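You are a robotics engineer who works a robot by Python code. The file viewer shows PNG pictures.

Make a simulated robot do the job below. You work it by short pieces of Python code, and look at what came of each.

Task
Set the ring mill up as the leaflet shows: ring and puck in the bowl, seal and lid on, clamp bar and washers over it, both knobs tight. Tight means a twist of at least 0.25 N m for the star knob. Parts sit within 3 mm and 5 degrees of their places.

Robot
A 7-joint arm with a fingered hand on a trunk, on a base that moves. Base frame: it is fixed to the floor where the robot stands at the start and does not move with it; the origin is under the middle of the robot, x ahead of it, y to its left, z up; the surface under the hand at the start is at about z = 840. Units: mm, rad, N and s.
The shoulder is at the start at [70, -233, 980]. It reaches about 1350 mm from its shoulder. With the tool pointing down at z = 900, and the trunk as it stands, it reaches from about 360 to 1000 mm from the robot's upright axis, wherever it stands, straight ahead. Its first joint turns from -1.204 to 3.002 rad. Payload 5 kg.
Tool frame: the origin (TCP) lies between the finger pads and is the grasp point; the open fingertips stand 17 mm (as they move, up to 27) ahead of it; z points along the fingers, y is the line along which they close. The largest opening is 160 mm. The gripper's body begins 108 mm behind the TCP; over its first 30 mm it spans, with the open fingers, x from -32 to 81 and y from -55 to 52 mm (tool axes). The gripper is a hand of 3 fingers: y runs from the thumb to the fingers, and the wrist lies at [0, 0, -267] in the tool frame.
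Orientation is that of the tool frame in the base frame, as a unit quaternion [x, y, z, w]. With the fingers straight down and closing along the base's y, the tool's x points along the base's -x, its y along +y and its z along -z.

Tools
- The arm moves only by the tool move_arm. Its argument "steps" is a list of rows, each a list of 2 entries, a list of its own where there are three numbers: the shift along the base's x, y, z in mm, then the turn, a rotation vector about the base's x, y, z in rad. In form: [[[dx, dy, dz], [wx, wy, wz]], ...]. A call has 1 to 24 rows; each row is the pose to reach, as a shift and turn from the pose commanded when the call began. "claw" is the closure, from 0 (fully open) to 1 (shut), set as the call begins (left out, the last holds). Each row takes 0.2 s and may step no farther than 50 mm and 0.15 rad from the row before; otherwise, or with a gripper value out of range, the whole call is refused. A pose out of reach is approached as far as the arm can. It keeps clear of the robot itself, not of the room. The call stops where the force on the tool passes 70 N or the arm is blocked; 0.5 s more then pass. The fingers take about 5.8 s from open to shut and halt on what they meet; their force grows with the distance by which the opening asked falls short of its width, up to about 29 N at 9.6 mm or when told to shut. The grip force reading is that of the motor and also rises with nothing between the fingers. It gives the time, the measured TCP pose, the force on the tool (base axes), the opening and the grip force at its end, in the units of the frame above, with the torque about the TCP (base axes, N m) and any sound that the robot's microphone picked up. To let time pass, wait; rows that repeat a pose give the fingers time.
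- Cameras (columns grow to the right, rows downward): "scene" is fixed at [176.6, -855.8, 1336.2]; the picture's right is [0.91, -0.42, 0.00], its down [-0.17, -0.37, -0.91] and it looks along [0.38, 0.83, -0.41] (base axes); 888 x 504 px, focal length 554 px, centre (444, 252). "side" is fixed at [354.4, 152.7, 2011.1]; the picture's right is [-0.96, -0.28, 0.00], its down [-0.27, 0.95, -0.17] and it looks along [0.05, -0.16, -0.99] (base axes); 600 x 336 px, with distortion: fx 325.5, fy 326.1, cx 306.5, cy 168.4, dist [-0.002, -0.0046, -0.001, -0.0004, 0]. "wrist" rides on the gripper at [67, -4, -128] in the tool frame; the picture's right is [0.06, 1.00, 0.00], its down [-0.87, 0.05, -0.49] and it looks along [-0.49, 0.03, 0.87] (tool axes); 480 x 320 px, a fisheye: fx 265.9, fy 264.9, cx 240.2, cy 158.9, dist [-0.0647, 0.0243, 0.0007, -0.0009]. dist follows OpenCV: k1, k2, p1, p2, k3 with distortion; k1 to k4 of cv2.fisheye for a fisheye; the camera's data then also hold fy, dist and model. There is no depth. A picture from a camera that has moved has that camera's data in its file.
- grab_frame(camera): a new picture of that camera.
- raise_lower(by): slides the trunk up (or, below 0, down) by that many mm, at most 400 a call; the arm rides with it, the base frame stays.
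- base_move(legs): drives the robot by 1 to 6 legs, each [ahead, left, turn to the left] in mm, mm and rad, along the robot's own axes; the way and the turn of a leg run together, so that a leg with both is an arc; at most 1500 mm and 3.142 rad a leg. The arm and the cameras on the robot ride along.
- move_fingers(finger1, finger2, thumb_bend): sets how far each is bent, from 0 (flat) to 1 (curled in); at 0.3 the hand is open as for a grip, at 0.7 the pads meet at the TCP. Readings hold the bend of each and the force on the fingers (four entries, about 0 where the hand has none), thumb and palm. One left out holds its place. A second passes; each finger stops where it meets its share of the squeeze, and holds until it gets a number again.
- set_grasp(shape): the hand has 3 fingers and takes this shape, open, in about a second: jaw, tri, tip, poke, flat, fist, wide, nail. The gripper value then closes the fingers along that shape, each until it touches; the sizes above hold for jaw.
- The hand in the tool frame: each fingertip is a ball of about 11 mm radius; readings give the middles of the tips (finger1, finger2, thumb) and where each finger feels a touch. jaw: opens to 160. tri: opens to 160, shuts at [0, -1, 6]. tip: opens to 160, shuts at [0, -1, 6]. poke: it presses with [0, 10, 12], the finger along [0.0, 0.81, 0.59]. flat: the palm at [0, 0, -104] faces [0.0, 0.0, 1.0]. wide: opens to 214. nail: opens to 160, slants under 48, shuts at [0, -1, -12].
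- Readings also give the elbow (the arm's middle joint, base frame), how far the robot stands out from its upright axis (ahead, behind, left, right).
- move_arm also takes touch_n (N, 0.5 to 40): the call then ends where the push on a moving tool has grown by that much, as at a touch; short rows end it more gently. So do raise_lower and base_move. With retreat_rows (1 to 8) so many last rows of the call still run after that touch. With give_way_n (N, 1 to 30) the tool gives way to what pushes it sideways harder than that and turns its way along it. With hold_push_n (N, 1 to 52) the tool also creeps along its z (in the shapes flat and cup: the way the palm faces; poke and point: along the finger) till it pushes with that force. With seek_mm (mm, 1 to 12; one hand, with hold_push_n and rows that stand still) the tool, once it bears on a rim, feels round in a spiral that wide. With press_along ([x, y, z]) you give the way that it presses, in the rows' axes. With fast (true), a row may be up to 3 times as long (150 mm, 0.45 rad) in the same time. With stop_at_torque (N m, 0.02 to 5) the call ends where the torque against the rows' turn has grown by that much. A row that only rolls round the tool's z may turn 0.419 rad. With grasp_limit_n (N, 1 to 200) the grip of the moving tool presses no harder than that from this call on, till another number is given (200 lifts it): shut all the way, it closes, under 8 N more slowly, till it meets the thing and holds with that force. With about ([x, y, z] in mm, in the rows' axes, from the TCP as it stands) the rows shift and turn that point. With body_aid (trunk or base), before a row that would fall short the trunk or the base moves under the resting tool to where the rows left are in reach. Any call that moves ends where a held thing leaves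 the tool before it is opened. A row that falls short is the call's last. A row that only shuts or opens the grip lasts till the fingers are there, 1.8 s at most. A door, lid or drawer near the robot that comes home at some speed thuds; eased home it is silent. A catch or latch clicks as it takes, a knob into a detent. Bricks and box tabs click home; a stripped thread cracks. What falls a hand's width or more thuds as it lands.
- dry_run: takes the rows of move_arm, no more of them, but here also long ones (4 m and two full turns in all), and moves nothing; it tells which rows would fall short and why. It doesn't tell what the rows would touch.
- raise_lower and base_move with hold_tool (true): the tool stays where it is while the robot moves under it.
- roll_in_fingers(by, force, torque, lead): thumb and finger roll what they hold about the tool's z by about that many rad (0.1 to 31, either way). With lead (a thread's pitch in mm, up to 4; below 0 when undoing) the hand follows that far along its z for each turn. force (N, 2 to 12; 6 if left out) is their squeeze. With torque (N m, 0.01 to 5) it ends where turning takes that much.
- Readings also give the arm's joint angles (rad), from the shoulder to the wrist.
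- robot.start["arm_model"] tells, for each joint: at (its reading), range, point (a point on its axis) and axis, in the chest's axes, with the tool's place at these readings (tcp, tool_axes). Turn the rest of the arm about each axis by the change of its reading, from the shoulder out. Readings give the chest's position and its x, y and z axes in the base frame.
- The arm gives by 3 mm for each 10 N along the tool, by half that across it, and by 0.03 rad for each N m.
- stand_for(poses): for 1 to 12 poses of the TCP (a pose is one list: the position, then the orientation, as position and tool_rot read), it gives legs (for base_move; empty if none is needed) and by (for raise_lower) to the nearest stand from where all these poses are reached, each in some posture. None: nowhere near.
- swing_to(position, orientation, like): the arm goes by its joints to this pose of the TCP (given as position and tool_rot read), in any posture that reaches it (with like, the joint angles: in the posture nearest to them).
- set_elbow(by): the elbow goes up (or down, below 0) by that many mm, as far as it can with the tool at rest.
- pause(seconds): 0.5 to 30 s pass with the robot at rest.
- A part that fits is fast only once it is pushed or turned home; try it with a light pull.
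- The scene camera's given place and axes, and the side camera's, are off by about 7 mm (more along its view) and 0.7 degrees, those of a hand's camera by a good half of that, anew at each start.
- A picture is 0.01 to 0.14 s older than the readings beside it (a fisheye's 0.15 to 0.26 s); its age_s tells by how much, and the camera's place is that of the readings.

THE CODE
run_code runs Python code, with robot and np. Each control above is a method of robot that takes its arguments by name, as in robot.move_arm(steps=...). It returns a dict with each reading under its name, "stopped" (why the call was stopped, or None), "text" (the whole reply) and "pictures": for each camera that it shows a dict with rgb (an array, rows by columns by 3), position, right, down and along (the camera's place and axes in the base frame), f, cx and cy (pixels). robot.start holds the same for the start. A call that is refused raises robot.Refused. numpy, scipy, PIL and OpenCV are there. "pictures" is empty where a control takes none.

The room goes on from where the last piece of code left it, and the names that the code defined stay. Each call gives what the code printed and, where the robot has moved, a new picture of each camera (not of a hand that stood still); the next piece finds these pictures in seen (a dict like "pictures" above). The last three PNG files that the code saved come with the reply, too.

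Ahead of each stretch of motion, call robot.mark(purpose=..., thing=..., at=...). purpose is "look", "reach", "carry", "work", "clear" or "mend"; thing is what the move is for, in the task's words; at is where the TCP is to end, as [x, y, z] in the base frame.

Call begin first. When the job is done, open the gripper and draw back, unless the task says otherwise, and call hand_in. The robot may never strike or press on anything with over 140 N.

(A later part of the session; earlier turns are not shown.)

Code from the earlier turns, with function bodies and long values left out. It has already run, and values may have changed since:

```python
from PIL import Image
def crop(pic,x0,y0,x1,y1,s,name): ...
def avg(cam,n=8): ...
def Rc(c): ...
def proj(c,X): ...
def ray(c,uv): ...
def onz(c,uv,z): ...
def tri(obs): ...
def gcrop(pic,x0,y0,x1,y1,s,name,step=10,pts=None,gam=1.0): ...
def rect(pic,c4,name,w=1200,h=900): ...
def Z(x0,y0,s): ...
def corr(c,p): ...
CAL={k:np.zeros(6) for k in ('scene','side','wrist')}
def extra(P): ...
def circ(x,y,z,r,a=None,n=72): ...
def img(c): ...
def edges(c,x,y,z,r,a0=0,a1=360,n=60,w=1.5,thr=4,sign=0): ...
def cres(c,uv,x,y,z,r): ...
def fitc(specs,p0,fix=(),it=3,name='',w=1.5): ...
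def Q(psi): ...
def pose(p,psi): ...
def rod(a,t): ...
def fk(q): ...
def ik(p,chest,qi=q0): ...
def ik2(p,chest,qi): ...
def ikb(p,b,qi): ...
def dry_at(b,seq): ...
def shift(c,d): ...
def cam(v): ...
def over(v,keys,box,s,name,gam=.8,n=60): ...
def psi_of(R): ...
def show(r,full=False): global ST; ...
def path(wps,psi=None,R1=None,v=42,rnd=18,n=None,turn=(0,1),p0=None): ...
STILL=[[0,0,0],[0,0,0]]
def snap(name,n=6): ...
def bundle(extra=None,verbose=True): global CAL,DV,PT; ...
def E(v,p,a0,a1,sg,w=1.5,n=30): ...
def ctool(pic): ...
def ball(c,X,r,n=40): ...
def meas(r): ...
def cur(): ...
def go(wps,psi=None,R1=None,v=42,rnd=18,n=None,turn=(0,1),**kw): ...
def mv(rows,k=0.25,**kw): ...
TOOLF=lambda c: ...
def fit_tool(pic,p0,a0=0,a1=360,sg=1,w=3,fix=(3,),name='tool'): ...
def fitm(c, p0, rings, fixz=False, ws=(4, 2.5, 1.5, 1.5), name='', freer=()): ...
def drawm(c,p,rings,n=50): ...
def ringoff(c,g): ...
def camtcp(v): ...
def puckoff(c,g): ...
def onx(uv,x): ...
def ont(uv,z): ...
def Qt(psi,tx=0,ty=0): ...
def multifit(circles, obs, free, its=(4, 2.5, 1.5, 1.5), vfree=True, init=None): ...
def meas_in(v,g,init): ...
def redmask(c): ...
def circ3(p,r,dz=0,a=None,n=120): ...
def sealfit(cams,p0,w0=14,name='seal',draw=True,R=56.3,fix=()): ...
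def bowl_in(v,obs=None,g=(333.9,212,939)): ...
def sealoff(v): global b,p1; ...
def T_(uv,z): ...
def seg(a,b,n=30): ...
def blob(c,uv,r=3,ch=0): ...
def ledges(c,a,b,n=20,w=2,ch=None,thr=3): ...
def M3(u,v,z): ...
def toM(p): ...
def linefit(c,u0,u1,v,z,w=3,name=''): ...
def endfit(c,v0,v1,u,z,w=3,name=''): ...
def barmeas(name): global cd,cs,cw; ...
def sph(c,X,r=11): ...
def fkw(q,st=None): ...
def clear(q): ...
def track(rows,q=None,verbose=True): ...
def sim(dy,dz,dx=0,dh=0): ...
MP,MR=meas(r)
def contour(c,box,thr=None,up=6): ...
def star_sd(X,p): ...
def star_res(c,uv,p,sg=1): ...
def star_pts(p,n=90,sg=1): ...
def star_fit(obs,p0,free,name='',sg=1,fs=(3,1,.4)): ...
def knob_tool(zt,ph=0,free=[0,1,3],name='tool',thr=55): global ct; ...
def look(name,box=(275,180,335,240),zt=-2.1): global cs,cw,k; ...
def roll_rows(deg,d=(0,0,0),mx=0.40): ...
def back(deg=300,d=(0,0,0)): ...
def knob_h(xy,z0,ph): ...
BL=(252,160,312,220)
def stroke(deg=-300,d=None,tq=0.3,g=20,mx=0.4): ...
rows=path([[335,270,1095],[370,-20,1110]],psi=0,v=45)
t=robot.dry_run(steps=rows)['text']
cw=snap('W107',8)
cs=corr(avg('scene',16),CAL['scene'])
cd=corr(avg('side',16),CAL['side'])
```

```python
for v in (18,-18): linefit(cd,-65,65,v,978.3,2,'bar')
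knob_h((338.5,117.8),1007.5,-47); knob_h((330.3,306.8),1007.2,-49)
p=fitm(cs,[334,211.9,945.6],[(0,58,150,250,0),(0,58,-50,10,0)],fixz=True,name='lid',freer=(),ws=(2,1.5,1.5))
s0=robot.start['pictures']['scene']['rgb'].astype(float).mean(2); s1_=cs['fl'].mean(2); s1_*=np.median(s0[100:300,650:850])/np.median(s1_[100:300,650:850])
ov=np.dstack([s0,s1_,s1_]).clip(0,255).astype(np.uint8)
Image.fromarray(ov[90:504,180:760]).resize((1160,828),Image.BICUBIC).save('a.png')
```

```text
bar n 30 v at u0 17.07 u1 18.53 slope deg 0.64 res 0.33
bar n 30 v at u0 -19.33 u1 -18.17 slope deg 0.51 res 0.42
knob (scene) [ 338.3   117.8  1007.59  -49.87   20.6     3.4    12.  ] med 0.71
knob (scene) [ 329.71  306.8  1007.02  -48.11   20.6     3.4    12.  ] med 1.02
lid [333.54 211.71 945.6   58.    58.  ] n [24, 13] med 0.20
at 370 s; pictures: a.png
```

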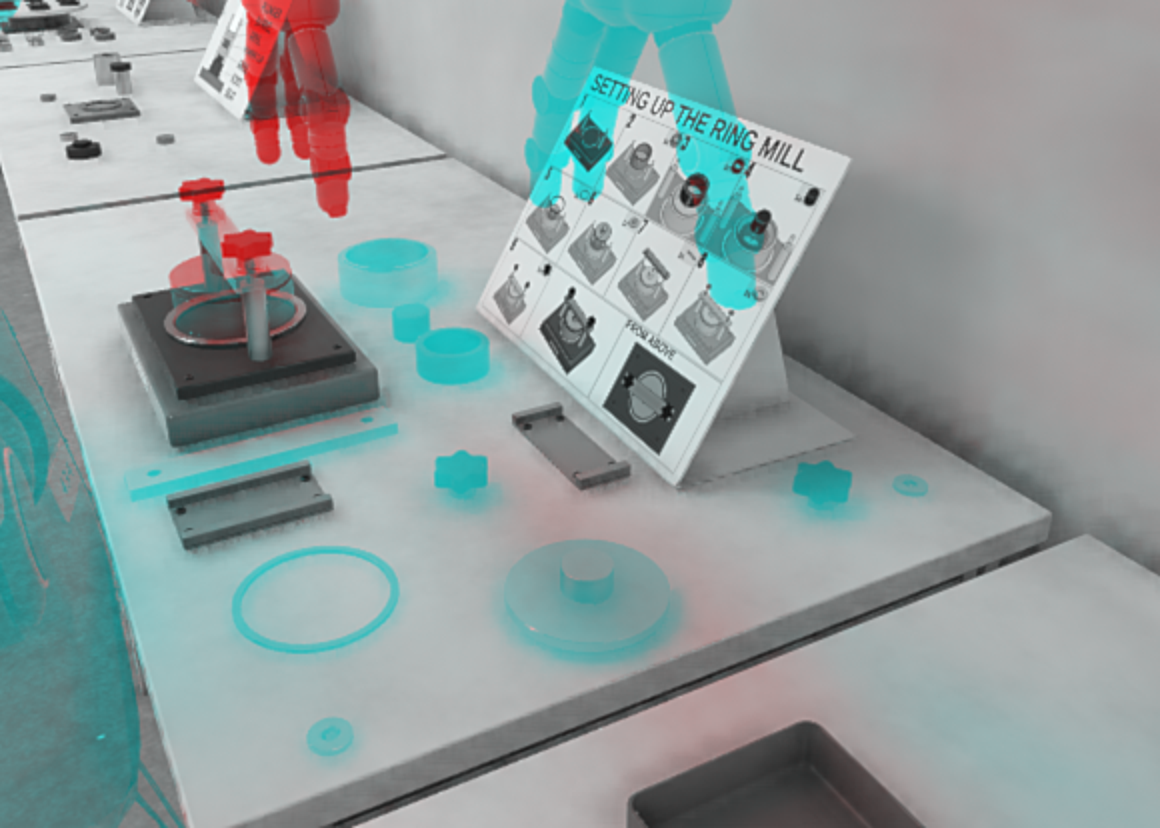

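Request:
hand_in()

```text
Handed in.
```

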